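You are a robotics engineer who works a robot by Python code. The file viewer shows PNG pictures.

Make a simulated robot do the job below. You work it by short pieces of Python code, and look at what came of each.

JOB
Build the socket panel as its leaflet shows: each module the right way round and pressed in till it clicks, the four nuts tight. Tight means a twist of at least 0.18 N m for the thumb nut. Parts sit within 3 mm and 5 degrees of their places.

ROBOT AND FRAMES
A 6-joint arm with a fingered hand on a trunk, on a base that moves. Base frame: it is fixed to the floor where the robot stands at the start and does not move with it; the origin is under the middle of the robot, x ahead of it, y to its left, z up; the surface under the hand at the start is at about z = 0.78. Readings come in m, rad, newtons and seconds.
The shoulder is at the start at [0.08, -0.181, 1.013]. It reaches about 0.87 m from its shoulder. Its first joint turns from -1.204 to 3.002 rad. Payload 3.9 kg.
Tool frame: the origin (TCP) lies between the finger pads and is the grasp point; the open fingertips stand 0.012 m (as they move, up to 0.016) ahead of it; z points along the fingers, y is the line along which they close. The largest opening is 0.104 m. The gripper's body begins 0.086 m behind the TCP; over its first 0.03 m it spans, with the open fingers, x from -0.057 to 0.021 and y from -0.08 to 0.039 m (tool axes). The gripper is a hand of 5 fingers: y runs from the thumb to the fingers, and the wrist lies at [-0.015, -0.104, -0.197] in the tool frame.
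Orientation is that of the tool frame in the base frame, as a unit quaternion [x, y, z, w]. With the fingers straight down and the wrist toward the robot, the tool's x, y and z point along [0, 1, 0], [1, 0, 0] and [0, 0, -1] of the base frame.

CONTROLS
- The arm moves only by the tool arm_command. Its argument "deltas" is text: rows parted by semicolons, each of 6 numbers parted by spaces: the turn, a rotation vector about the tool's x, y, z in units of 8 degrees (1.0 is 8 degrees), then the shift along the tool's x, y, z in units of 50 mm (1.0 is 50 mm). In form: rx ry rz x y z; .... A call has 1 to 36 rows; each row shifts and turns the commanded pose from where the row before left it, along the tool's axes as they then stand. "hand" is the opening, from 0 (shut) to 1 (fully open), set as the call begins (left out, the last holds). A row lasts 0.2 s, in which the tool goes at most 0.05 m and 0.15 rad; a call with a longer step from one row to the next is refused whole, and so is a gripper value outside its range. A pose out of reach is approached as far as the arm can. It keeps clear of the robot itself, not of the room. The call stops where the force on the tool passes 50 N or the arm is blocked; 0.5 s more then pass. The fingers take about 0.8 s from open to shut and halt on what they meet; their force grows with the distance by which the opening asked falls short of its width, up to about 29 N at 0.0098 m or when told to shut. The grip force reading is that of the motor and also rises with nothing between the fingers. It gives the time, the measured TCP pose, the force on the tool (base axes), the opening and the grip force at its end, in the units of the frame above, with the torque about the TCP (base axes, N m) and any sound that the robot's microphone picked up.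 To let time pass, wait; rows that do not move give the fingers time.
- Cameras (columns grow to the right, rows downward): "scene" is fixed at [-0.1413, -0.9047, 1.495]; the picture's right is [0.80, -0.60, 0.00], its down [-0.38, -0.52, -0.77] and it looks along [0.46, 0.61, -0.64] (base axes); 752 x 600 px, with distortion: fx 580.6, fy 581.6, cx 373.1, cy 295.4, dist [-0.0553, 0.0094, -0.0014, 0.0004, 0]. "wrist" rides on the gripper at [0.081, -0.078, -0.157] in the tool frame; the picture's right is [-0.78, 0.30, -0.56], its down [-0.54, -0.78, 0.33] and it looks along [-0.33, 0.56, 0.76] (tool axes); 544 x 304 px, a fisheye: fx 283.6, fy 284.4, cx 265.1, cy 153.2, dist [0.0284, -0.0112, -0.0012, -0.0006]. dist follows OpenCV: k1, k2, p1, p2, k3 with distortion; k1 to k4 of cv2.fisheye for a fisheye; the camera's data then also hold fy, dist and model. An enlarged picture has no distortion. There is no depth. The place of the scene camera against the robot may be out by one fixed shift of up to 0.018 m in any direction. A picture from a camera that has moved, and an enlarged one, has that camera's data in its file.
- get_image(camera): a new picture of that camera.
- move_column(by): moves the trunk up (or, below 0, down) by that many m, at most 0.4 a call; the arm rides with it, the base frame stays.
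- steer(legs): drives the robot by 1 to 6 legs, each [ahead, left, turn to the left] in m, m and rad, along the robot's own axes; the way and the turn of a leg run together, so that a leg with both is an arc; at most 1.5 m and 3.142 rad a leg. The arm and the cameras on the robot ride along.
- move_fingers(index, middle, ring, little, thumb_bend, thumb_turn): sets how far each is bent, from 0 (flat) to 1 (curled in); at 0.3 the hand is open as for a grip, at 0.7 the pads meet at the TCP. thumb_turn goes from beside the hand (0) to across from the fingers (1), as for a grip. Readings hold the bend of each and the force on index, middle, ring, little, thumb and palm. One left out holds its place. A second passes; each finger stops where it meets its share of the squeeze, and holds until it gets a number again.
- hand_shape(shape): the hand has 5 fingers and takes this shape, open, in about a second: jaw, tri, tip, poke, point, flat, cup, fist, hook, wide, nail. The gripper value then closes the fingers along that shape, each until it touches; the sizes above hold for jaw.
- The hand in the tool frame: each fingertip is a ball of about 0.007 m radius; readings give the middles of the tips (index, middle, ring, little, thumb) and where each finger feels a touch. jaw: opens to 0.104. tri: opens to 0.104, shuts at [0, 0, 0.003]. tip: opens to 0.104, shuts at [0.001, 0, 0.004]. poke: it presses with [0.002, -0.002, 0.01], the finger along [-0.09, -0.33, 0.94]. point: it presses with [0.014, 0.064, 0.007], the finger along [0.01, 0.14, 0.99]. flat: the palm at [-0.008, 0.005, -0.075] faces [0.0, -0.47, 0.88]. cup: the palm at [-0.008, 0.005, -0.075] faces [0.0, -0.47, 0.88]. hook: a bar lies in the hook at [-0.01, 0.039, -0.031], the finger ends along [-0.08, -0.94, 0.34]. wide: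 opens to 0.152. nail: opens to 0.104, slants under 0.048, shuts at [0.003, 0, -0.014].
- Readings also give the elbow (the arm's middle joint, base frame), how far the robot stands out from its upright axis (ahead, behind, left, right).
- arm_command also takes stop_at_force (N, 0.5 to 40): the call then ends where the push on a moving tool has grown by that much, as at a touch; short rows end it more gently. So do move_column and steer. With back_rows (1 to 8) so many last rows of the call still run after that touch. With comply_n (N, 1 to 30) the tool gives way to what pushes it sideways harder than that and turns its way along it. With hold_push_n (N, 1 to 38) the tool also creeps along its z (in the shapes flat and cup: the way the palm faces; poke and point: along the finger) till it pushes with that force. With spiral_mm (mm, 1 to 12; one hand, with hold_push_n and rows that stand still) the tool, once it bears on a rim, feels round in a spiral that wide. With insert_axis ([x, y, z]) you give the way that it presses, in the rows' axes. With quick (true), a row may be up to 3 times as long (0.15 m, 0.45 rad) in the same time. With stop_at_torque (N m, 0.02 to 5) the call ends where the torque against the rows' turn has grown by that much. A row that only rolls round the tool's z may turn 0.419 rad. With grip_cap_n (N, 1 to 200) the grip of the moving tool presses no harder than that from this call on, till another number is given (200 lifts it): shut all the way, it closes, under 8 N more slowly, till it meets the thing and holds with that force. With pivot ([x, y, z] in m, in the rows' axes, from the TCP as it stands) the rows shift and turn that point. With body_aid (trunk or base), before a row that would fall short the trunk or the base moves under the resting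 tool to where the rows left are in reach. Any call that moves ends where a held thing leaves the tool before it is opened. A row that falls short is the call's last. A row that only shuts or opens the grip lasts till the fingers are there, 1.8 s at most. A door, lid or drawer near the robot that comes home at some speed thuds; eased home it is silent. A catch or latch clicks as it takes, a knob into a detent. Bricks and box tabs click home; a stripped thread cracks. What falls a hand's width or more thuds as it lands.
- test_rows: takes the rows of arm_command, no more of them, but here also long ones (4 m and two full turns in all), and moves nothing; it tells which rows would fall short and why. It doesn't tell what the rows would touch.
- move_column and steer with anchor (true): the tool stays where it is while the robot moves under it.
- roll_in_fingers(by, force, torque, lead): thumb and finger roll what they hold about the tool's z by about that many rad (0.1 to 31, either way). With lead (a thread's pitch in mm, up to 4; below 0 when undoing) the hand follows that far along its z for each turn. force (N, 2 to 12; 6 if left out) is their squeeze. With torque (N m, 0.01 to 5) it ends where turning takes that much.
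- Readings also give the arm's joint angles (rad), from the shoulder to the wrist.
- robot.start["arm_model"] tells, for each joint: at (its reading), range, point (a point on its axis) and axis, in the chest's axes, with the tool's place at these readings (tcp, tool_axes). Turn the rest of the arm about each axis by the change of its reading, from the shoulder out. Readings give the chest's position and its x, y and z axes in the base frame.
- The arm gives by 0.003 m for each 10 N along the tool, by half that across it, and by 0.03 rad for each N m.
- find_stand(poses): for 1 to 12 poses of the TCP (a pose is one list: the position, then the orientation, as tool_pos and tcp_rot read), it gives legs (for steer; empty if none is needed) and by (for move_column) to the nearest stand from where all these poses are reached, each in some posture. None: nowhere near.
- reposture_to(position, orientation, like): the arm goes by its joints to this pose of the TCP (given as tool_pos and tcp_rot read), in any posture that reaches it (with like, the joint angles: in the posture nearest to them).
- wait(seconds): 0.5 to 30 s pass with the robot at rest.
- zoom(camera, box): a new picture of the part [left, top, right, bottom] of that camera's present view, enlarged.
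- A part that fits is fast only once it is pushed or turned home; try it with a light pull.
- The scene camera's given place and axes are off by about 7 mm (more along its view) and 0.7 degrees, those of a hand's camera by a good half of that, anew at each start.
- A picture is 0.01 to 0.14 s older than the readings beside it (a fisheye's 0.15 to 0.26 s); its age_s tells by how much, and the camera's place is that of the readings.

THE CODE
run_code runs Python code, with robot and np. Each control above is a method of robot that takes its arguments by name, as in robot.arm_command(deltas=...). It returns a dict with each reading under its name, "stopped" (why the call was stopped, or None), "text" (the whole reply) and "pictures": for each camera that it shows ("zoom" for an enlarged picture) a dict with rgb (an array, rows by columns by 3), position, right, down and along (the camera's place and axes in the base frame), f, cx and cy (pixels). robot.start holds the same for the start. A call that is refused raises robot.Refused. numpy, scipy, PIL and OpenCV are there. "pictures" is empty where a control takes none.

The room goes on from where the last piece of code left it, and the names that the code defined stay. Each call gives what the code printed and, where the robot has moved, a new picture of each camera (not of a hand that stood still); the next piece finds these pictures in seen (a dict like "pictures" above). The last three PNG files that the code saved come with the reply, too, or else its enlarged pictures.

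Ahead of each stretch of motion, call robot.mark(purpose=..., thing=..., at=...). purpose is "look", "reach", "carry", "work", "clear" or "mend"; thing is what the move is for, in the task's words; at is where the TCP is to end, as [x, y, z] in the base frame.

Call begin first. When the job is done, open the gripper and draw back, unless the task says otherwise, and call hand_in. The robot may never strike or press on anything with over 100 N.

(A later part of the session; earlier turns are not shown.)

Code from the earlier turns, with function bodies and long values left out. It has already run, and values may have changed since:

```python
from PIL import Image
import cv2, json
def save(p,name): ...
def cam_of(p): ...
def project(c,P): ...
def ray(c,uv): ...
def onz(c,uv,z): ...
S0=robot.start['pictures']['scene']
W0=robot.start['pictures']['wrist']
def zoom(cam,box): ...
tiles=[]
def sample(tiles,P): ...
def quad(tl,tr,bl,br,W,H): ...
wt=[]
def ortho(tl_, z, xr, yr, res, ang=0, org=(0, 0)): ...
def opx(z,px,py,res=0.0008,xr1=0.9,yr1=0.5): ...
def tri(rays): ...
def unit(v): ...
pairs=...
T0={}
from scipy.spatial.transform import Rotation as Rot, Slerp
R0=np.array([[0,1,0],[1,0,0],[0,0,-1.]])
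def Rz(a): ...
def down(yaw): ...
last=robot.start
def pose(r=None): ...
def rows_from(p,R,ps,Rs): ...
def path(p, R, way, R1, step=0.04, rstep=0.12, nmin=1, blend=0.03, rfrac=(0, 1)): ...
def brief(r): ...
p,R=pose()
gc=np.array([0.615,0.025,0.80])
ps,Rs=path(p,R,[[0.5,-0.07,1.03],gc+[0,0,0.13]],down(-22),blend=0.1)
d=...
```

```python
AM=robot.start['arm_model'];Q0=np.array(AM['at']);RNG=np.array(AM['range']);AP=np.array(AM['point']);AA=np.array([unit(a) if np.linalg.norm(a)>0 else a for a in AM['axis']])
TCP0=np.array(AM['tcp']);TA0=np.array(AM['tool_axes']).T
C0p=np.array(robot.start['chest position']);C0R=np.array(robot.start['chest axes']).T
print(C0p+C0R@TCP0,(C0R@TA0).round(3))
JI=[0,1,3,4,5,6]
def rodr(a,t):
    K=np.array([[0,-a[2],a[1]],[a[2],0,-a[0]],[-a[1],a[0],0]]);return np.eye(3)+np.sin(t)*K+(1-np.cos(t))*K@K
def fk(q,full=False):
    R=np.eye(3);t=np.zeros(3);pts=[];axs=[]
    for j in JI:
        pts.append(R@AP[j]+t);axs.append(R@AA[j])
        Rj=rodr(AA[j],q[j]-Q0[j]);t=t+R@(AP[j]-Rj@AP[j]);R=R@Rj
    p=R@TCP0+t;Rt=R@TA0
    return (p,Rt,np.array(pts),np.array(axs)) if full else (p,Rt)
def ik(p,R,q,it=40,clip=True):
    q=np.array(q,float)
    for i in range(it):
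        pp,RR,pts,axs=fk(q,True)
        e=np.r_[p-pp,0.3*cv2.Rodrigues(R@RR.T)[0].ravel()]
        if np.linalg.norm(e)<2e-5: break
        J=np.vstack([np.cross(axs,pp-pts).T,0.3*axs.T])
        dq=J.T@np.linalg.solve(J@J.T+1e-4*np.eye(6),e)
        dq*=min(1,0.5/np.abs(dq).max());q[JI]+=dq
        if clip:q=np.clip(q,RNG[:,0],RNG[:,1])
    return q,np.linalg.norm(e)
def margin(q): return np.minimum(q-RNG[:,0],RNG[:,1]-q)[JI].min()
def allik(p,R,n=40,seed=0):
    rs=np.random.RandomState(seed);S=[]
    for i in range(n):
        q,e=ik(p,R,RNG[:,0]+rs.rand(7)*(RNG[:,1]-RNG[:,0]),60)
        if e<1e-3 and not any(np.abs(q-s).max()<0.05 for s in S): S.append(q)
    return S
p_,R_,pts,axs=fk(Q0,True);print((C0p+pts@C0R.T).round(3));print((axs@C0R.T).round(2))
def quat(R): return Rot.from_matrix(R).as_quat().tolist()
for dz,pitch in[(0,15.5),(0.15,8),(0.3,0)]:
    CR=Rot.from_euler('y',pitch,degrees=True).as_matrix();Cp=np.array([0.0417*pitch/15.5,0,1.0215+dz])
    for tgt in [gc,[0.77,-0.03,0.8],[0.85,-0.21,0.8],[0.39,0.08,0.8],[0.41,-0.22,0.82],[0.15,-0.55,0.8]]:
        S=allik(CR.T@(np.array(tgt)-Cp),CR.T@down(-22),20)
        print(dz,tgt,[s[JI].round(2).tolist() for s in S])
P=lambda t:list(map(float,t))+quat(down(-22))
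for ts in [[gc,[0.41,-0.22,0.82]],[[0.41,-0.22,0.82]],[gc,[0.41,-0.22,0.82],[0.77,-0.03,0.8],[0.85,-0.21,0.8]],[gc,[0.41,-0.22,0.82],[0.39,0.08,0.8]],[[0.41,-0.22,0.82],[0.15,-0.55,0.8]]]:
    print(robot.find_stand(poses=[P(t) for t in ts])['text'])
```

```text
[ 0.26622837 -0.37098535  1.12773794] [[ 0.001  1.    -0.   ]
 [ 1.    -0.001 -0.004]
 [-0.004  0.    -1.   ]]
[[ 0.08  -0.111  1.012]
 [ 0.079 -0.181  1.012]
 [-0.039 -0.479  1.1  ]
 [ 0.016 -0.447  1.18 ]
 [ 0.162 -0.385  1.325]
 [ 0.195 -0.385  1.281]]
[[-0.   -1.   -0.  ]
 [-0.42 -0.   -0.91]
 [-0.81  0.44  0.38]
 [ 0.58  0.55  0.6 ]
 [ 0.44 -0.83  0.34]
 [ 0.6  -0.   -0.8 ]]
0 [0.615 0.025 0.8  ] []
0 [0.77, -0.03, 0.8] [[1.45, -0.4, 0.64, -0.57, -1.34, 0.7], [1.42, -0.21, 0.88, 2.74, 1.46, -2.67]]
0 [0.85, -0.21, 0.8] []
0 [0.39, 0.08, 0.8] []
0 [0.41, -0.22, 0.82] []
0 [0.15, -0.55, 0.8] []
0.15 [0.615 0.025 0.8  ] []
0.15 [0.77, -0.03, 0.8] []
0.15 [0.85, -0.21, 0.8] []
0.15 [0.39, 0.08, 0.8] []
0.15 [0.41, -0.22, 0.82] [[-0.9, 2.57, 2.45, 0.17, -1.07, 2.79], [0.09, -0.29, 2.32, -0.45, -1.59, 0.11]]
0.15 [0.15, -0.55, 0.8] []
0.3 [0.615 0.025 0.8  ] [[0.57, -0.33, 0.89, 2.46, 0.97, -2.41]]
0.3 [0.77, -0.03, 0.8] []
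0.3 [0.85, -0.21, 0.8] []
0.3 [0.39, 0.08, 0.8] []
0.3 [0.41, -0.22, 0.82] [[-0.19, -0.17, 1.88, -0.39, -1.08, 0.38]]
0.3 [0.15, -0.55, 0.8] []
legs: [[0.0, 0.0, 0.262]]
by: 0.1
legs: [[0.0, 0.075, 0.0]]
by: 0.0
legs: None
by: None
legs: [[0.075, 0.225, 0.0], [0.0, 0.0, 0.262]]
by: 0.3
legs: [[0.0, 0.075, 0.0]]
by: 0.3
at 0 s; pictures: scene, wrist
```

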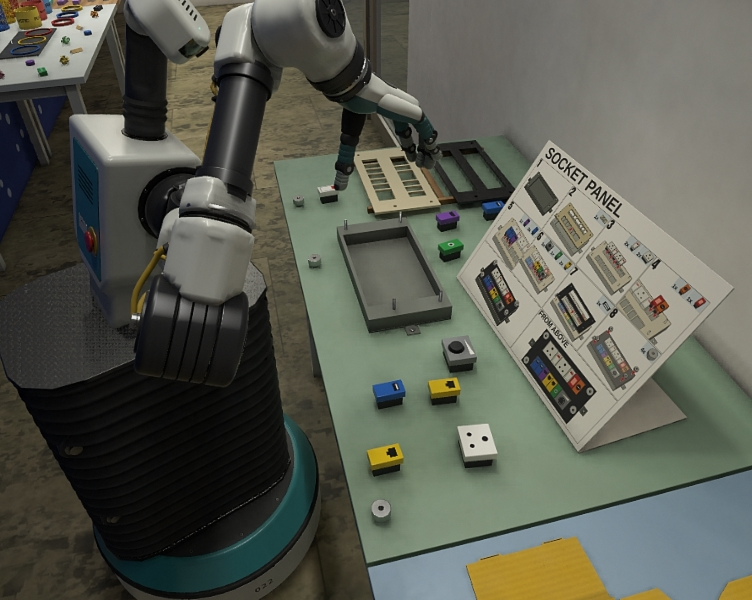

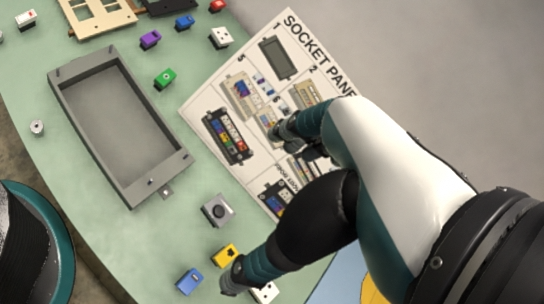

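```python
TH=-22.3
U=np.array([np.cos(np.radians(TH)),np.sin(np.radians(TH)),0]);V=np.array([-U[1],U[0],0]);Z=np.array([0,0,1.])
def uvz(u,v,z): return u*U+v*V+z*Z
def touv(P): P=np.asarray(P);return np.stack([P@U,P@V,P@Z],-1)
QB=np.array([0.3,0.3,0,1.5,0,-0.9,0])
def chest(bu,bv,head,dz,pitch=0):
    Rh=Rz(head);CR=Rh@Rot.from_euler('y',pitch,degrees=True).as_matrix()
    return uvz(bu,bv,0)+Rh@np.array([0.156*np.sin(np.radians(pitch)),0,1.0215+dz]),CR
def reach(C,p,R,q0=QB):
    q,e=ik(C[1].T@(p-C[0]),C[1].T@R,q0,30)
    return q,e
import time
t=time.time()
for head,dz,pitch in[(0,0.2,0),(0,0.3,0),(20,0.2,0),(0,0.1,0)]:
    C=chest(0,0,head,dz,pitch);print('head',head,'dz',dz)
    for u in np.arange(0.9,0.29,-0.05):
        s=''
        for v in np.arange(0.25,-0.76,-0.05):
            q,e=reach(C,uvz(u,v,0.81),down(TH))
            s+=' .' if e>1e-3 else ' %d'%min(9,int(margin(q)*10))
        print('%.2f'%u,s)
print(time.time()-t)
```

```text
head 0 dz 0.2
0.90  . . . . . . . . . . . . . . . . . . . . .
0.85  . . . . . . . . . . . . . . . . . . . . .
0.80  . . . . . . 3 4 5 4 3 . . . . . . . . . .
0.75  . . . 2 3 4 5 6 7 8 9 9 7 4 . . . . . . .
0.70  . 1 1 2 3 4 5 6 7 8 8 9 9 9 8 . . . . . .
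0.65  0 0 0 1 2 3 4 6 7 7 8 9 9 9 9 9 5 . . . .
0.60  . . 0 0 1 2 4 5 6 6 7 7 7 6 2 6 . 5 . . .
0.55  . . . . 0 2 3 5 5 5 5 5 . . . . . 6 . . .
0.50  . . . . . 0 2 4 3 3 3 . . . . . . . 3 . .
0.45  . . . . . . 1 2 2 2 . . . . . . . . . . .
0.40  . . . . . . . 1 1 1 . . . . . . . . . 3 .
0.35  . . . . . . . 0 0 0 . . . . . . . . . . .
0.30  . . . . . . . . . . . . . . . . . . . . .
head 0 dz 0.3
0.90  . . . . . . . . . . . . . . . . . . . . .
0.85  . . . . . . . . . . . . . . . . . . . . .
0.80  . . . . . . . . . . . . . . . . . . . . .
0.75  . . . . . . 3 5 5 5 4 . . . . . . . . . .
0.70  . . . 2 3 4 4 5 6 7 8 9 7 4 . . . . . . .
0.65  . . 1 2 2 3 4 5 6 7 9 9 9 9 7 . . . . . .
0.60  0 0 0 1 2 3 4 5 6 8 9 9 9 9 9 9 . . . . .
0.55  . . 0 0 1 2 3 5 6 8 8 8 7 7 7 7 9 . . . .
0.50  . . . . 0 1 3 4 6 6 6 6 5 4 4 4 5 2 . . .
0.45  . . . . . 0 2 3 5 5 5 4 2 1 . . 2 5 . . .
0.40  . . . . . . 1 3 4 4 4 2 0 . . . . 1 2 . .
0.35  . . . . . . . 2 3 3 2 0 . . . . . . 2 . .
0.30  . . . . . . . 0 3 2 1 . . . . . . . 0 . .
head 20 dz 0.2
0.90  . . . . . . . . . . . . . . . . . . . . .
0.85  . . . . . . 4 4 4 . . . . . . . . . . . .
0.80  . . 2 6 7 8 9 9 9 9 9 8 5 . . . . . . . .
0.75  . 5 5 6 7 8 8 9 9 9 8 . . . . . . . . . .
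0.70  3 4 5 6 7 7 7 8 8 5 . . . . 1 5 . . . . .
0.65  3 3 4 5 6 6 7 6 . . . . . . . . . . . . .
0.60  2 3 3 5 5 5 5 5 . . . . . . . . . . . . .
0.55  1 2 2 4 5 4 3 3 . . . . . . . . . . . . .
0.50  0 0 1 2 4 3 2 . . . . . . . . . . . . . .
0.45  . . . 0 2 2 1 1 . . . . . . . . . . . . .
0.40  . . . . 0 1 0 0 . . . . . . . . . . . . .
0.35  . . . . . . 0 0 . . . . . . . . . . . . .
0.30  . . . . . . . . . . . . . . . . . . . . .
head 0 dz 0.1
0.90  . . . . . . . . . . . . . . . . . . . . .
0.85  . . . . . . . . . . . . . . . . . . . . .
0.80  . . . . 3 4 5 6 7 8 8 6 3 . . . . . . . .
0.75  . . 2 2 3 4 5 6 6 6 7 7 8 8 5 . . . . . .
0.70  0 0 1 2 3 4 5 5 5 5 6 7 8 9 9 8 . . . . .
0.65  . 0 0 1 2 3 4 4 4 5 6 7 8 . . 6 9 . . . .
0.60  . . . 0 1 2 3 3 3 4 5 . . . . . . 4 . . .
0.55  . . . . 0 1 3 2 3 2 . . . . . . . . . . .
0.50  . . . . . 0 2 2 1 . . . . . . . . . . . .
0.45  . . . . . . 0 0 0 . . . . . . . . . . . .
0.40  . . . . . . . . . . . . . . . . . . . . .
0.35  . . . . . . . . . . . . . . . . . . . . .
0.30  . . . . . . . . . . . . . . . . . . . . .
21.87320375442505
at 0 s; pictures: none, as the robot has not moved
```

```python
save(zoom('scene',[0,0,150,120]),'a.png')
save(zoom('scene',[552,280,752,480]),'b.png')
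save(zoom('scene',[260,125,400,235]),'c.png')
```

```text
at 0 s; pictures: a.png, b.png, c.png
```

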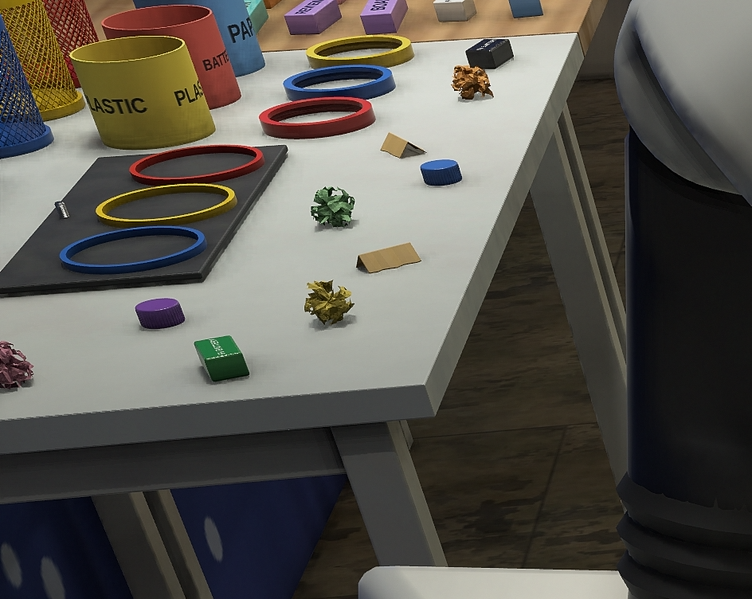

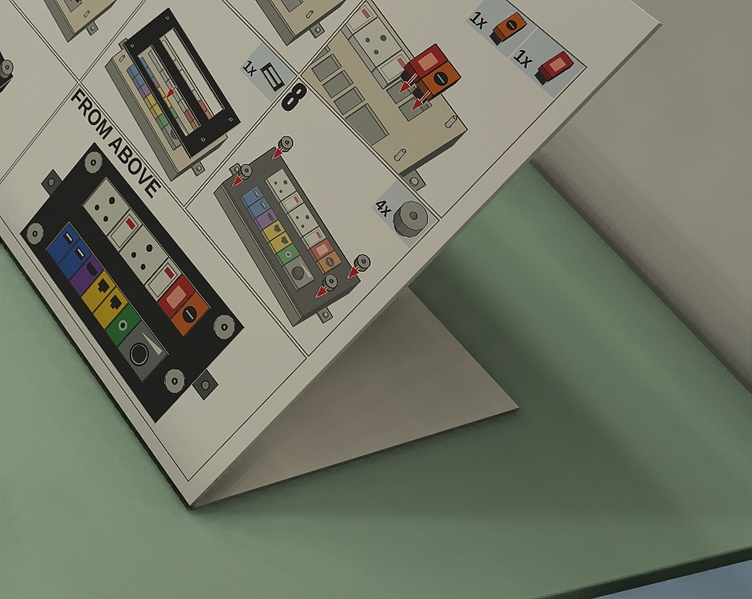

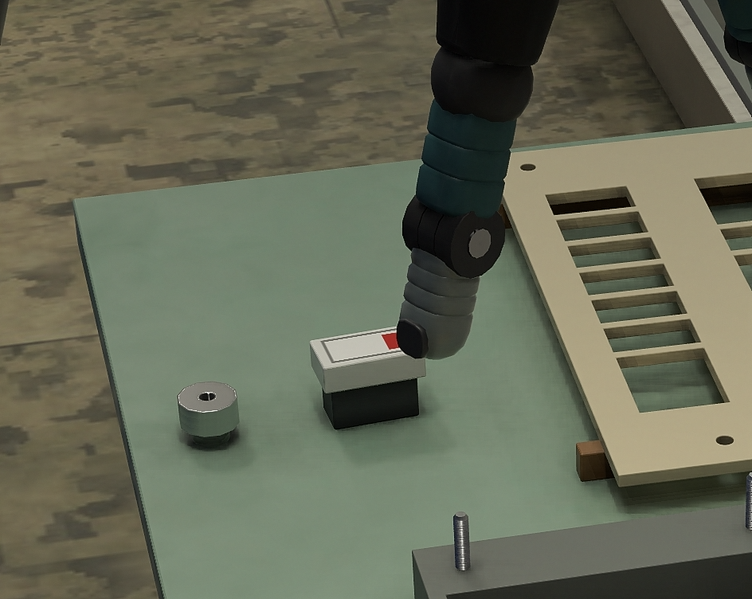

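```python
def fkb(Q):
    N=len(Q);R=np.tile(np.eye(3),(N,1,1));t=np.zeros((N,3));pts=[];axs=[]
    for j in JI:
        a=AA[j];pts.append(R@AP[j]+t);axs.append(R@a)
        K=np.array([[0,-a[2],a[1]],[a[2],0,-a[0]],[-a[1],a[0],0]]);d=(Q[:,j]-Q0[j])[:,None,None]
        Rj=np.eye(3)+np.sin(d)*K+(1-np.cos(d))*(K@K)
        t=t+np.einsum('nij,nj->ni',R,AP[j]-Rj@AP[j]);R=R@Rj
    return R@TCP0+t,R@TA0,np.stack(pts,1),np.stack(axs,1)
def ikb(P,Rt,q0=QB,it=25):
    N=len(P);Q=np.tile(q0,(N,1)).astype(float) if np.ndim(q0)==1 else q0.copy()
    for i in range(it):
        pp,RR,pts,axs=fkb(Q)
        e=np.concatenate([P-pp,0.3*Rot.from_matrix(Rt@RR.transpose(0,2,1)).as_rotvec()],1)
        J=np.concatenate([np.cross(axs,pp[:,None]-pts),0.3*axs],2).transpose(0,2,1)
        dq=np.einsum('nji,nj->ni',J,np.linalg.solve(J@J.transpose(0,2,1)+1e-4*np.eye(6),e[...,None])[...,0])
        dq*=np.minimum(1,0.4/np.maximum(np.abs(dq).max(1),1e-9))[:,None];Q[:,JI]+=dq
        Q=np.clip(Q,RNG[:,0],RNG[:,1]);Q[:,1]=np.minimum(Q[:,1],1.5)
    err=np.linalg.norm(e,axis=1)
    m=np.minimum(Q-RNG[:,0],RNG[:,1]-Q)[:,JI].min(1)
    m=np.minimum(m,np.minimum(1.45-Q[:,1],Q[:,3]-0.3));m=np.minimum(m,np.abs(Q[:,5])-0.1)
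    m[err>1e-3]=-err[err>1e-3]
    return Q,m,pts
PITCH=lambda dz:0
def stands(targets,bus,bvs,heads,dzs,top=8):
    S=[(a,b,c,d) for a in bus for b in bvs for c in heads for d in dzs];Ps=[];Rs=[]
    for s in S:
        Cp,CR=chest(*s,PITCH(s[3]))
        for p,R in targets: Ps.append(CR.T@(p-Cp));Rs.append(CR.T@R)
    Q,m,_=ikb(np.array(Ps),np.array(Rs));m=m.reshape(len(S),-1)
    for i in np.argsort(-m.min(1))[:top]: print(np.round(S[i],3),m[i].round(2))
D=down(TH)
boxT=[(uvz(u,v,z),D) for u,v,z in[(0.435,0.04,0.83),(0.435,-0.13,0.83),(0.5,-0.13,0.9)]]
t=time.time()
stands([(uvz(0.56,0.256,0.8),D),(uvz(0.56,0.256,0.93),D),(uvz(0.39,0.242,0.8),D)]+boxT,[-0.15,-0.1,-0.05,0],[0.15,0.2,0.25,0.3,0.35],[-45,-30,-15,0,15],[0.2,0.25,0.31])
print(time.time()-t)
stands([(uvz(0.47,-0.44,0.8),D),(uvz(0.345,-0.42,0.8),D),(uvz(0.31,-0.48,0.8),D)]+boxT,[-0.2,-0.15,-0.1,-0.05,0],[-0.2,-0.15,-0.1,-0.05,0,0.05,0.1],[-45,-30,-15,0,15],[0.25,0.31])
print()
stands([(uvz(0.79,0.02,0.8),D),(uvz(0.85,0.12,0.8),D)]+boxT,[0,0.03],[0,0.05,0.1,0.15,0.2,0.25],[-15,0,15,30],[0.1,0.15,0.2,0.25,0.31])
```

```text
[-0.15  0.35  0.    0.31] [0.53 0.61 0.52 0.7  0.43 0.43]
[-0.15  0.3   0.    0.31] [0.44 0.5  0.39 0.8  0.46 0.46]
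[-0.15  0.25  0.    0.31] [0.29 0.4  0.26 0.86 0.54 0.53]
[-0.1   0.3   0.    0.31] [0.46 0.47 0.32 0.75 0.28 0.24]
[-0.15  0.25  0.    0.25] [0.4  0.4  0.24 0.71 0.31 0.34]
[ -0.15   0.35 -15.     0.25] [0.31 0.29 0.21 0.81 0.71 0.69]
[-0.15  0.3   0.    0.25] [0.49 0.51 0.38 0.71 0.21 0.26]
[-0.1   0.35  0.    0.31] [0.55 0.6  0.47 0.63 0.2  0.2 ]
1.4566054344177246
[-0.2  -0.2  15.    0.31] [0.57 0.53 0.22 0.25 0.5  0.58]
[-0.2  -0.05  0.    0.31] [0.52 0.47 0.25 0.2  0.52 0.57]
[-0.2   0.05  0.    0.25] [0.23 0.14 0.14 0.37 0.82 0.72]
[-0.2  -0.1   0.    0.31] [0.61 0.59 0.37 0.13 0.41 0.46]
[-0.15  0.05  0.    0.31] [0.39 0.13 0.17 0.32 0.77 0.82]
[-0.2  -0.1   0.    0.25] [0.73 0.5  0.1  0.1  0.41 0.47]
[-0.2  -0.15  0.    0.31] [0.66 0.7  0.51 0.09 0.31 0.37]
[-0.15 -0.05  0.    0.31] [0.55 0.37 0.08 0.13 0.49 0.55]

[ 0.03  0.   15.    0.25] [ 0.59 -0.05  0.01  0.17 -0.03]
[0.03 0.1  0.   0.25] [ 0.37 -0.05  0.09  0.26 -0.05]
[  0.03   0.2  -15.     0.2 ] [ 0.09 -0.06  0.21 -0.03 -0.01]
[ 0.03  0.05 15.    0.31] [ 0.37 -0.06  0.25  0.21 -0.05]
[  0.03   0.15 -15.     0.15] [ 0.35 -0.05 -0.06 -0.    0.16]
[0.03 0.25 0.   0.31] [-0.02 -0.06  0.42 -0.03 -0.06]
[  0.03   0.15 -15.     0.2 ] [ 0.04 -0.07 -0.03  0.2   0.24]
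[  0.     0.15 -15.     0.1 ] [ 0.01 -0.07 -0.04 -0.01  0.23]
at 0 s; pictures: none, as the robot has not moved
```

```python
print(onz(S0,[[86,78],[116,7],[0,90]],0.75),onz(S0,[[97,150],[50,165]],0.0))
print(touv(onz(S0,[[274,161],[366,566],[505,136],[752,384]],0.78)))
def mark(purpose,thing,at): robot.mark(purpose=purpose,thing=thing,at=[float(x) for x in at])
hov=uvz(0.555,0.25,0.95)
mark('reach','module grid plate',hov)
last=robot.move_column(by=0.3);brief(last);print(last['text'])
```

```text
[[ 0.27840697  1.45482761  0.75      ]
 [ 0.69891486  2.44659075  0.75      ]
 [-0.00841759  1.53529021  0.75      ]] [[0.41304314 2.53895418 0.        ]
 [0.14241956 2.51492662 0.        ]]
[[ 0.30512439  0.53700335  0.78      ]
 [ 0.28541049 -0.56928269  0.78      ]
 [ 0.96527877  0.52873311  0.78      ]
 [ 0.97363646 -0.44153121  0.78      ]]
t 4.2 stop None pos [ 0.2655 -0.3746  1.425 ] yaw/pitch/roll [ 0.  0. -0.] F [0.3, -0.3, -0.2] T [0.02, 0.05, 0.01] w 0.1035 ff [0.0, 0.1, 0.0, 0.0, 0.0, 0.0] {}
time_s: 4.2
tool_pos: [0.2655, -0.3746, 1.425]
tcp_rot: [0.707, 0.707, 0.0, 0.0]
wrist_force: [0.3, -0.3, -0.2]
torque: [0.02, 0.05, 0.01]
width: 0.1035
finger_force: 0.1
shape: jaw
bend: [0.3, 0.3, 0.3, 0.3, 0.3, 0.97]
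finger forces: [0.0, 0.1, 0.0, 0.0, 0.0, 0.0]
fingertips: [[0.0063, 0.0584, 0.0035], [-0.011, 0.0585, 0.0041], [-0.0275, 0.0588, -0.0002], [-0.0434, 0.0572, -0.0184], [0.0004, -0.0594, 0.0018]]
joint angles: [0.873, 2.058, 0.0, 2.222, 2.094, -1.473, 0.567]
elbow: [-0.0886, -0.4746, 1.4572]
trunk travel left (down, up): [-0.435, 0.022]
robot x, y, heading: [0.0009, 0.0001, -0.003]
stands out: [0.341, 0.284, 0.284, 0.559]
chest position: [-0.0306, -0.0049, 1.3318]
chest axes: [[1.0, 0.0, -0.001], [0.0, 1.0, 0.0036], [0.001, -0.0036, 1.0]]
at 4 s; pictures: scene, wrist
```

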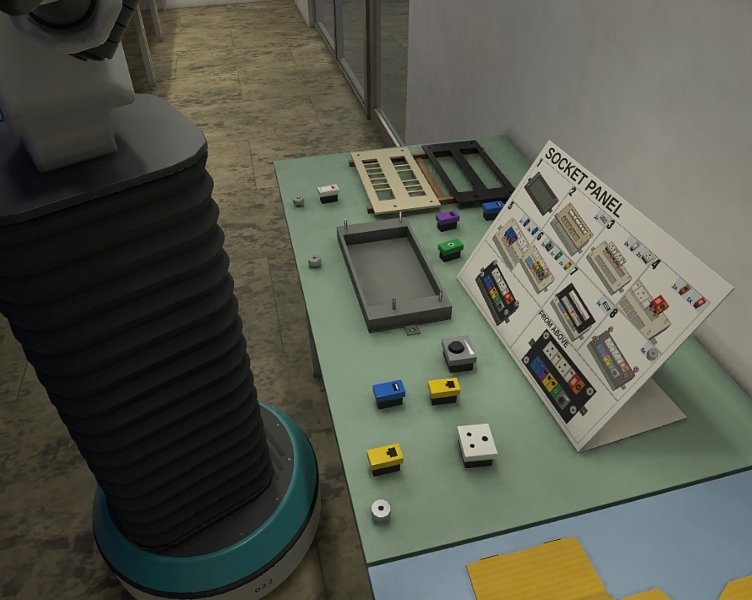

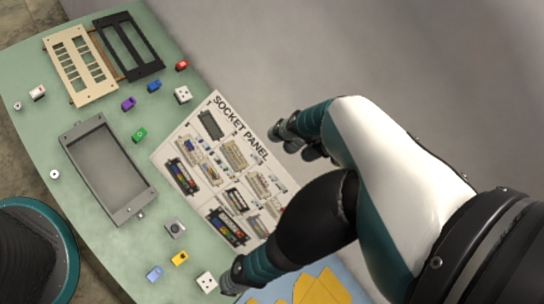

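```python
def wtiles(x0=0,y0=0,x1=544,y1=304,sz=84,ov=20):
    out=[]
    xs=np.linspace(x0,x1-sz,max(1,int(np.ceil((x1-x0-sz)/(sz-ov)))+1));ys=np.linspace(y0,y1-sz,max(1,int(np.ceil((y1-y0-sz)/(sz-ov)))+1))
    for x in xs:
        for y in ys: out.append(zoom('wrist',[x,y,x+sz,y+sz]))
    return out
VIEWS={'w0':wt,'s0':tiles}
VIEWS['w1']=wtiles(0,0,300,304,70,16)
st=[]
for x0 in range(260,560,100):
    for y0 in range(110,500,80): st.append(zoom('scene',[x0,y0,x0+125,y0+100]))
VIEWS['s1']=st
print([ (round(t['f']),t['rgb'].shape) for t in VIEWS['w1']])
def sample(tiles,P):
    sh=P.shape[:2];Pf=P.reshape(-1,3);out=np.zeros((len(Pf),3),np.uint8);best=np.full(len(Pf),0.)
    for t in tiles:
        uv=project(t,Pf);H,W=t['rgb'].shape[:2]
        m=np.minimum(np.minimum(uv[:,0],W-1-uv[:,0]),np.minimum(uv[:,1],H-1-uv[:,1]))
        m[(Pf-t['position'])@t['along']<=0]=-1
        m=np.where(m>0,np.minimum(m,25)*t['f']+m,0)
        sel=m>best
        if sel.any():
            im=cv2.remap(t['rgb'],uv[:,0].reshape(sh).astype(np.float32),uv[:,1].reshape(sh).astype(np.float32),cv2.INTER_CUBIC).reshape(-1,3)
            out[sel]=im[sel];best[sel]=m[sel]
    return out.reshape(sh+(3,))
def ouv(tl_,z,ur,vr,res,grid=None):
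    im=ortho(tl_,z,ur,vr,res,np.radians(TH)).copy()
    if grid:
        for u in np.arange(np.ceil(ur[0]/grid)*grid,ur[1],grid):
            y=int(round((ur[1]-u)/res));cv2.line(im,(0,y),(12,y),(255,255,0),1);cv2.putText(im,'%.3f'%u,(14,y+4),0,0.4,(255,255,0),1)
        for v in np.arange(np.ceil(vr[0]/grid)*grid,vr[1],grid):
            x=int(round((vr[1]-v)/res));cv2.line(im,(x,0),(x,12),(255,255,0),1);cv2.putText(im,'%.3f'%v,(x-18,24),0,0.4,(255,255,0),1)
    return im
Image.fromarray(ouv(VIEWS['w1'],0.81,(0.25,1.0),(-0.6,0.55),0.00075,0.05)).save('o1.png')
def chest(bu,bv,head,dz,pitch=0):
    Rh=Rz(head);CR=Rh@Rot.from_euler('y',pitch,degrees=True).as_matrix()
    return uvz(bu,bv,0)+Rh@np.array([-0.0315+0.274*np.sin(np.radians(pitch)),-0.004,1.0318+dz-0.274*(1-np.cos(np.radians(pitch)))]),CR
stands([(uvz(0.56,0.256,0.8),D),(uvz(0.56,0.256,0.93),D),(uvz(0.39,0.242,0.8),D)]+boxT,[-0.18,-0.15,-0.12,-0.09,-0.06,-0.03],[0.2,0.25,0.3,0.35,0.4],[-30,-20,-10,0,10],[0.3])
```

```text
[(758, (544, 544, 3)), (900, (544, 544, 3)), (1015, (544, 544, 3)), (1020, (544, 544, 3)), (906, (544, 544, 3)), (765, (544, 544, 3)), (1084, (544, 544, 3)), (1240, (544, 544, 3)), (1364, (544, 544, 3)), (1369, (544, 544, 3)), (1247, (544, 544, 3)), (1093, (544, 544, 3)), (1404, (544, 544, 3)), (1560, (544, 544, 3)), (1679, (544, 544, 3)), (1684, (544, 544, 3)), (1566, (544, 544, 3)), (1412, (544, 544, 3)), (1627, (544, 544, 3)), (1832, (544, 544, 3)), (1935, (544, 544, 3)), (1938, (544, 544, 3)), (1838, (544, 544, 3)), (1643, (544, 544, 3)), (1755, (544, 544, 3)), (1992, (544, 544, 3)), (2029, (544, 544, 3)), (2029, (544, 544, 3)), (2002, (544, 544, 3)), (1770, (544, 544, 3)), (1844, (544, 544, 3)), (2029, (544, 544, 3)), (2029, (544, 544, 3)), (2029, (544, 544, 3)), (2029, (544, 544, 3)), (1858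, (544, 544, 3))]
[-0.12  0.4   0.    0.3 ] [0.58 0.69 0.62 0.62 0.42 0.43]
[-0.12  0.35  0.    0.3 ] [0.52 0.57 0.48 0.73 0.42 0.43]
[ -0.09   0.4  -10.     0.3 ] [0.45 0.46 0.42 0.78 0.59 0.62]
[ -0.06   0.4  -10.     0.3 ] [0.44 0.46 0.4  0.75 0.52 0.53]
[ -0.03   0.4  -10.     0.3 ] [0.43 0.44 0.37 0.71 0.43 0.42]
[-0.12  0.3   0.    0.3 ] [0.42 0.47 0.34 0.83 0.48 0.47]
[-0.09  0.4   0.    0.3 ] [0.63 0.69 0.6  0.56 0.31 0.31]
[-0.09  0.3   0.    0.3 ] [0.44 0.45 0.3  0.79 0.38 0.35]
at 4 s; pictures: o1.png
```

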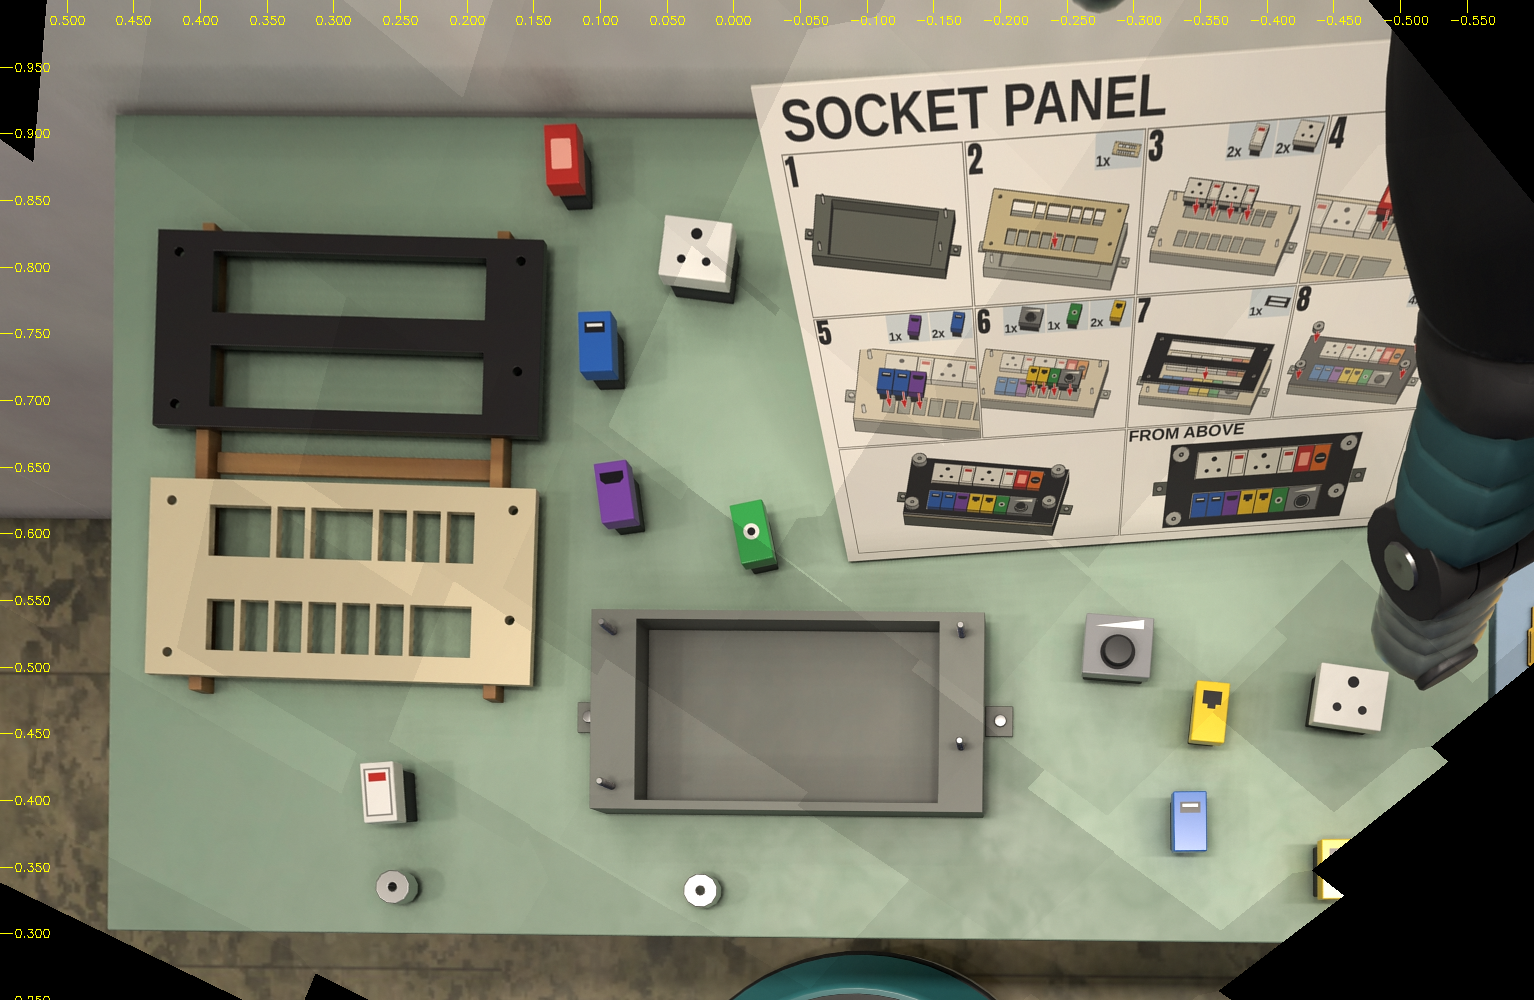

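```python
def chest_now(r=None):
    r=r or last
    return np.array(r['chest position']),np.array(r['chest axes']).T
def ik_now(p,R,q0=None,r=None):
    Cp,CR=chest_now(r);Q,m,pts=ikb((CR.T@(p-Cp))[None],(CR.T@R)[None],QB if q0 is None else np.array(q0))
    return Q[0],m[0],Cp+pts[0]@CR.T
hov=uvz(0.555,0.28,0.95)
mark('reach','module grid plate',hov)
last=robot.steer(legs=[[0.035,0.385,0.0]]);brief(last);print(last['robot x, y, heading'],last['chest position'])
q,m,pts=ik_now(hov,down(-24));print(q.round(2),m,touv(pts).round(2))
```

```text
t 7.2 stop None pos [0.3023 0.0119 1.4264] yaw/pitch/roll [0.32 0.   0.16] F [0.0, -1.1, 1.4] T [-0.01, 0.01, 0.01] w 0.1035 ff [0.0, 0.0, 0.0, 0.0, 0.0, 0.0] {}
[0.034, 0.3839, -0.001] [0.0033, 0.3825, 1.3308]
[ 0.51  0.17  0.    1.39 -0.08 -1.3   0.38] 0.5687955871548208 [[-0.06  0.27  1.33]
 [-0.04  0.21  1.33]
 [ 0.15  0.23  1.06]
 [ 0.25  0.26  1.07]
 [ 0.45  0.27  1.15]
 [ 0.48  0.27  1.1 ]]
at 7 s; pictures: scene, wrist
```

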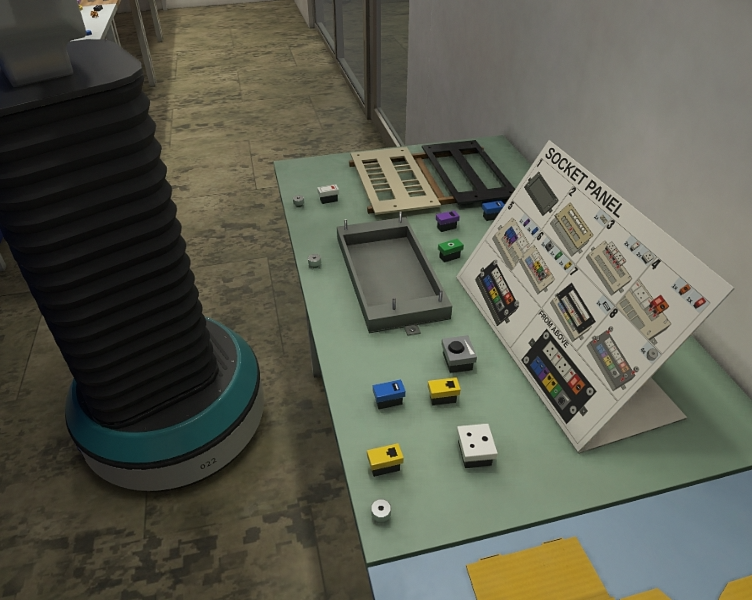

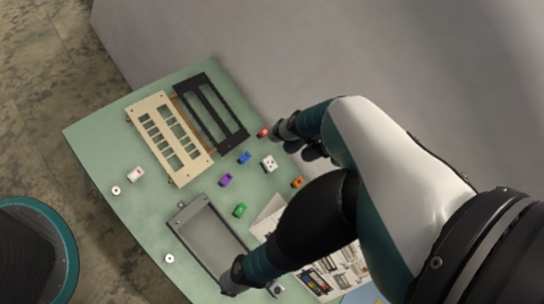

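```python
VIEWS['w2']=wtiles(80,60,360,304,80,16)
Image.fromarray(ouv(VIEWS['w2'],0.81,(0.25,1.0),(-0.5,0.55),0.00075,0.05)).save('o1.png')
save(zoom('wrist',[250,130,340,220]),'a.png')
```

```text
at 7 s; pictures: o1.png, a.png
```

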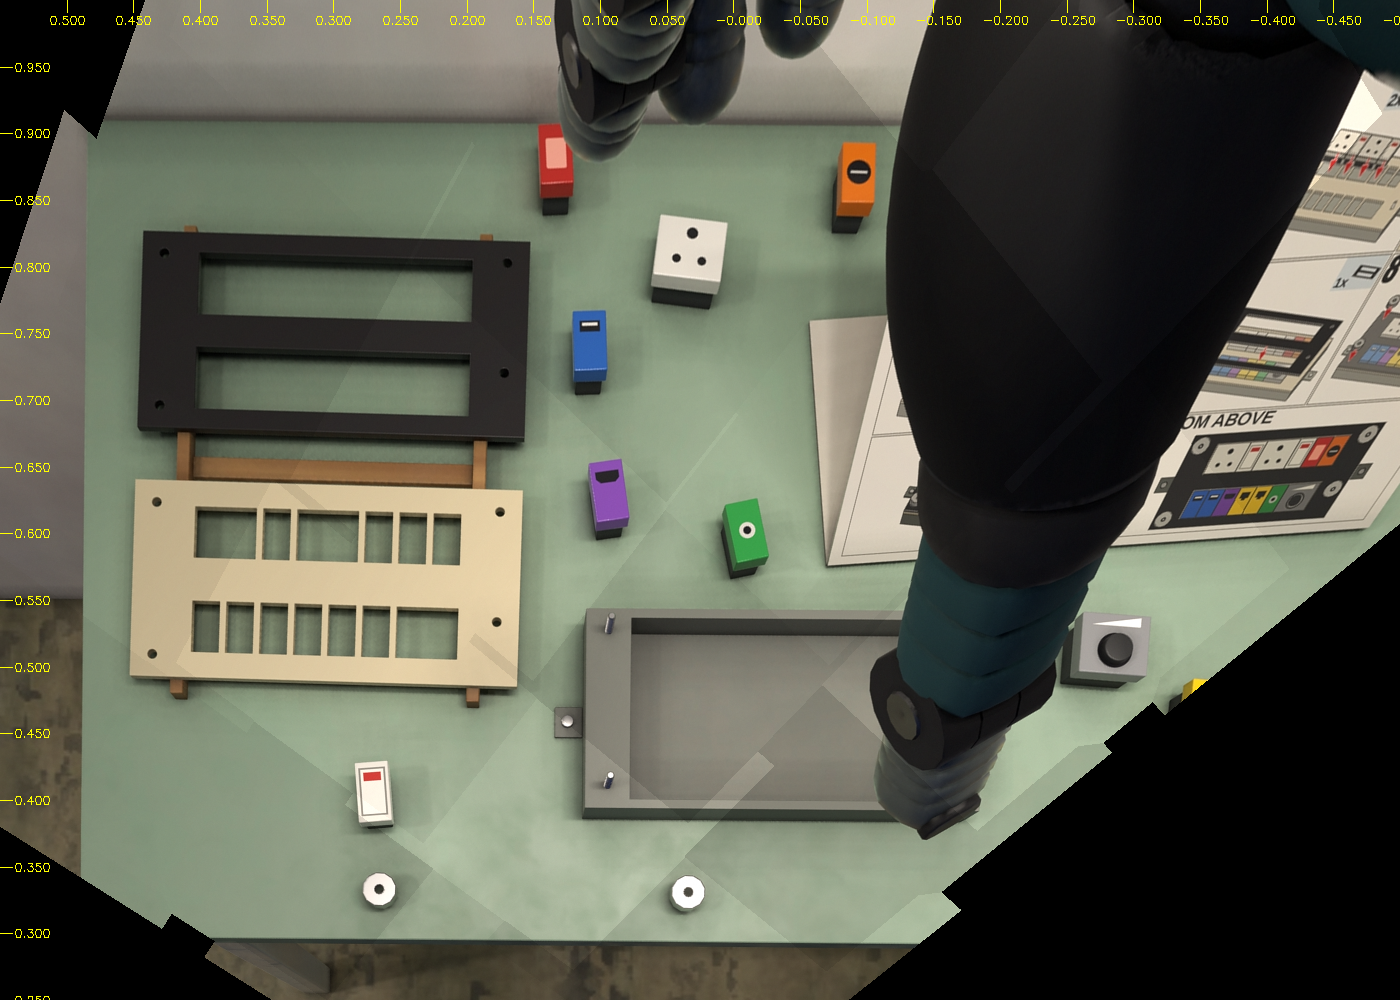

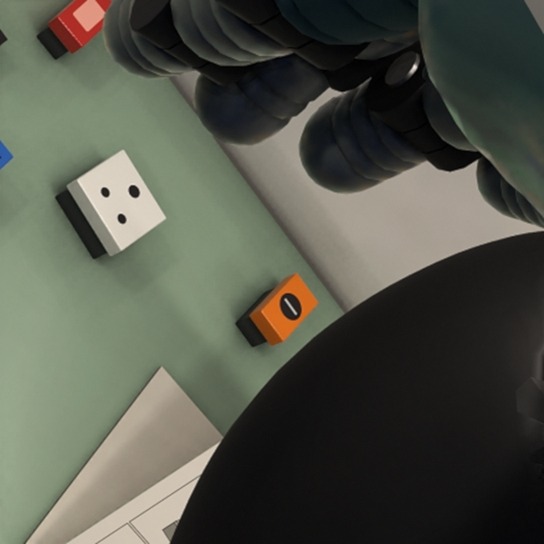

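```python
hov=uvz(0.555,0.295,0.95)
q,m,pts=ik_now(hov,down(-24));print(q.round(2),m)
mark('reach','module grid plate',hov)
last=robot.reposture_to(position=hov.tolist(),orientation=quat(down(-24)),like=q.tolist());brief(last);print(last['text'])
```

```text
[ 0.53  0.13  0.    1.37 -0.12 -1.3   0.39] 0.5332304083977182
t 12.9 stop None pos [0.6251 0.062  0.9503] yaw/pitch/roll [-24.08   0.06   0.1 ] F [0.7, 0.1, 0.4] T [-0.02, 0.02, 0.02] w 0.1036 ff [0.1, 0.0, 0.1, 0.1, 0.0, 0.0] {}
time_s: 12.9
tool_pos: [0.6251, 0.062, 0.9503]
tcp_rot: [0.839, 0.544, 0.0, -0.001]
wrist_force: [0.7, 0.1, 0.4]
torque: [-0.02, 0.02, 0.02]
width: 0.1036
finger_force: 0.1
shape: jaw
bend: [0.3, 0.3, 0.3, 0.3, 0.3, 0.97]
finger forces: [0.1, 0.0, 0.1, 0.1, 0.0, 0.0]
fingertips: [[0.0063, 0.0584, 0.0035], [-0.011, 0.0585, 0.0041], [-0.0275, 0.0588, -0.0002], [-0.0434, 0.0572, -0.0184], [0.0004, -0.0594, 0.0018]]
joint angles: [0.517, 0.127, 0.0, 1.403, -0.127, -1.319, 0.387]
elbow: [0.2319, 0.1628, 1.0588]
trunk travel left (down, up): [-0.434, 0.023]
robot x, y, heading: [0.034, 0.3837, -0.001]
stands out: [0.658, 0.284, 0.284, 0.397]
chest position: [0.0081, 0.3816, 1.3309]
chest axes: [[1.0, 0.0034, -0.0033], [-0.0034, 1.0, 0.0025], [0.0033, -0.0024, 1.0]]
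at 13 s; pictures: scene, wrist
```

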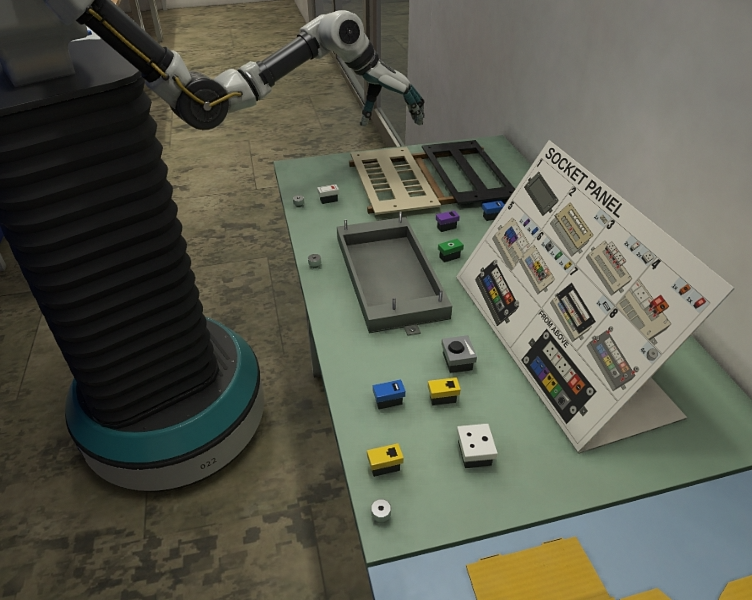

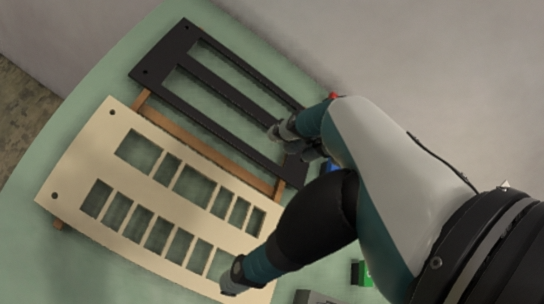

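```python
VIEWS['w3']=wtiles(10,0,400,304,84,16)
Image.fromarray(ouv(VIEWS['w3'],0.797,(0.46,0.86),(0.05,0.5),0.00033,0.05)).save('o1.png')
def o2P(z,px,py,res,u1,v1): return uvz(u1-py*res,v1-px*res,z)
pp={'gh_fl':((172,499),(157,501)),'gh_nl':((167,651),(152,653)),'gh_fr':((513,510),(500,511)),'gh_nr':((509,620),(496,622)),'ch_fl':((179,251),(164,252)),'ch_fr':((521,261),(507,263)),'green':((751,531),(747,530)),'nutA':((392,887),(379,889)),'nutB':((700,890),(688,891)),'blue1':((594,326),(589,324)),'sock':((696,233),(692,233)),'tabL':((587,717),(567,721)),'box_fl':((592,610),(586,608)),'dim':((1117,651),(1114,648))}
for k,(a,b) in pp.items():
    c1=VIEWS['w1'][0]['position'];c2=VIEWS['w2'][0]['position']
    X,e=tri([(c1,unit(o2P(.81,*a,.00075,1.0,.55)-c1)),(c2,unit(o2P(.81,*b,.00075,1.0,.55)-c2))]);print(k,touv(X).round(4),np.round(e,4))
```

```text
gh_fl [0.6363 0.4395 0.7878] [0.0008 0.0008]
gh_nl [0.5191 0.4433 0.7878] [0.0008 0.0008]
gh_fr [0.6268 0.1749 0.7907] [0.0009 0.0009]
gh_nr [0.542  0.178  0.7902] [0.0006 0.0006]
ch_fl [0.8276 0.4338 0.7884] [0.001 0.001]
ch_fr [0.8194 0.1696 0.7886] [0.0006 0.0006]
green [ 0.6047 -0.0116  0.8045] [0.0007 0.0007]
nutA [0.3367 0.268  0.7903] [0.0007 0.0007]
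nutB [0.3345 0.0306 0.7921] [0.001 0.001]
blue1 [0.7606 0.1075 0.8036] [0.001 0.001]
sock [0.8298 0.0299 0.8041] [0.0003 0.0003]
tabL [0.4702 0.1228 0.7786] [0.0007 0.0007]
box_fl [0.5463 0.1096 0.8023] [0.0013 0.0013]
dim [ 0.5142 -0.2878  0.8065] [0.0014 0.0014]
at 13 s; pictures: o1.png
```

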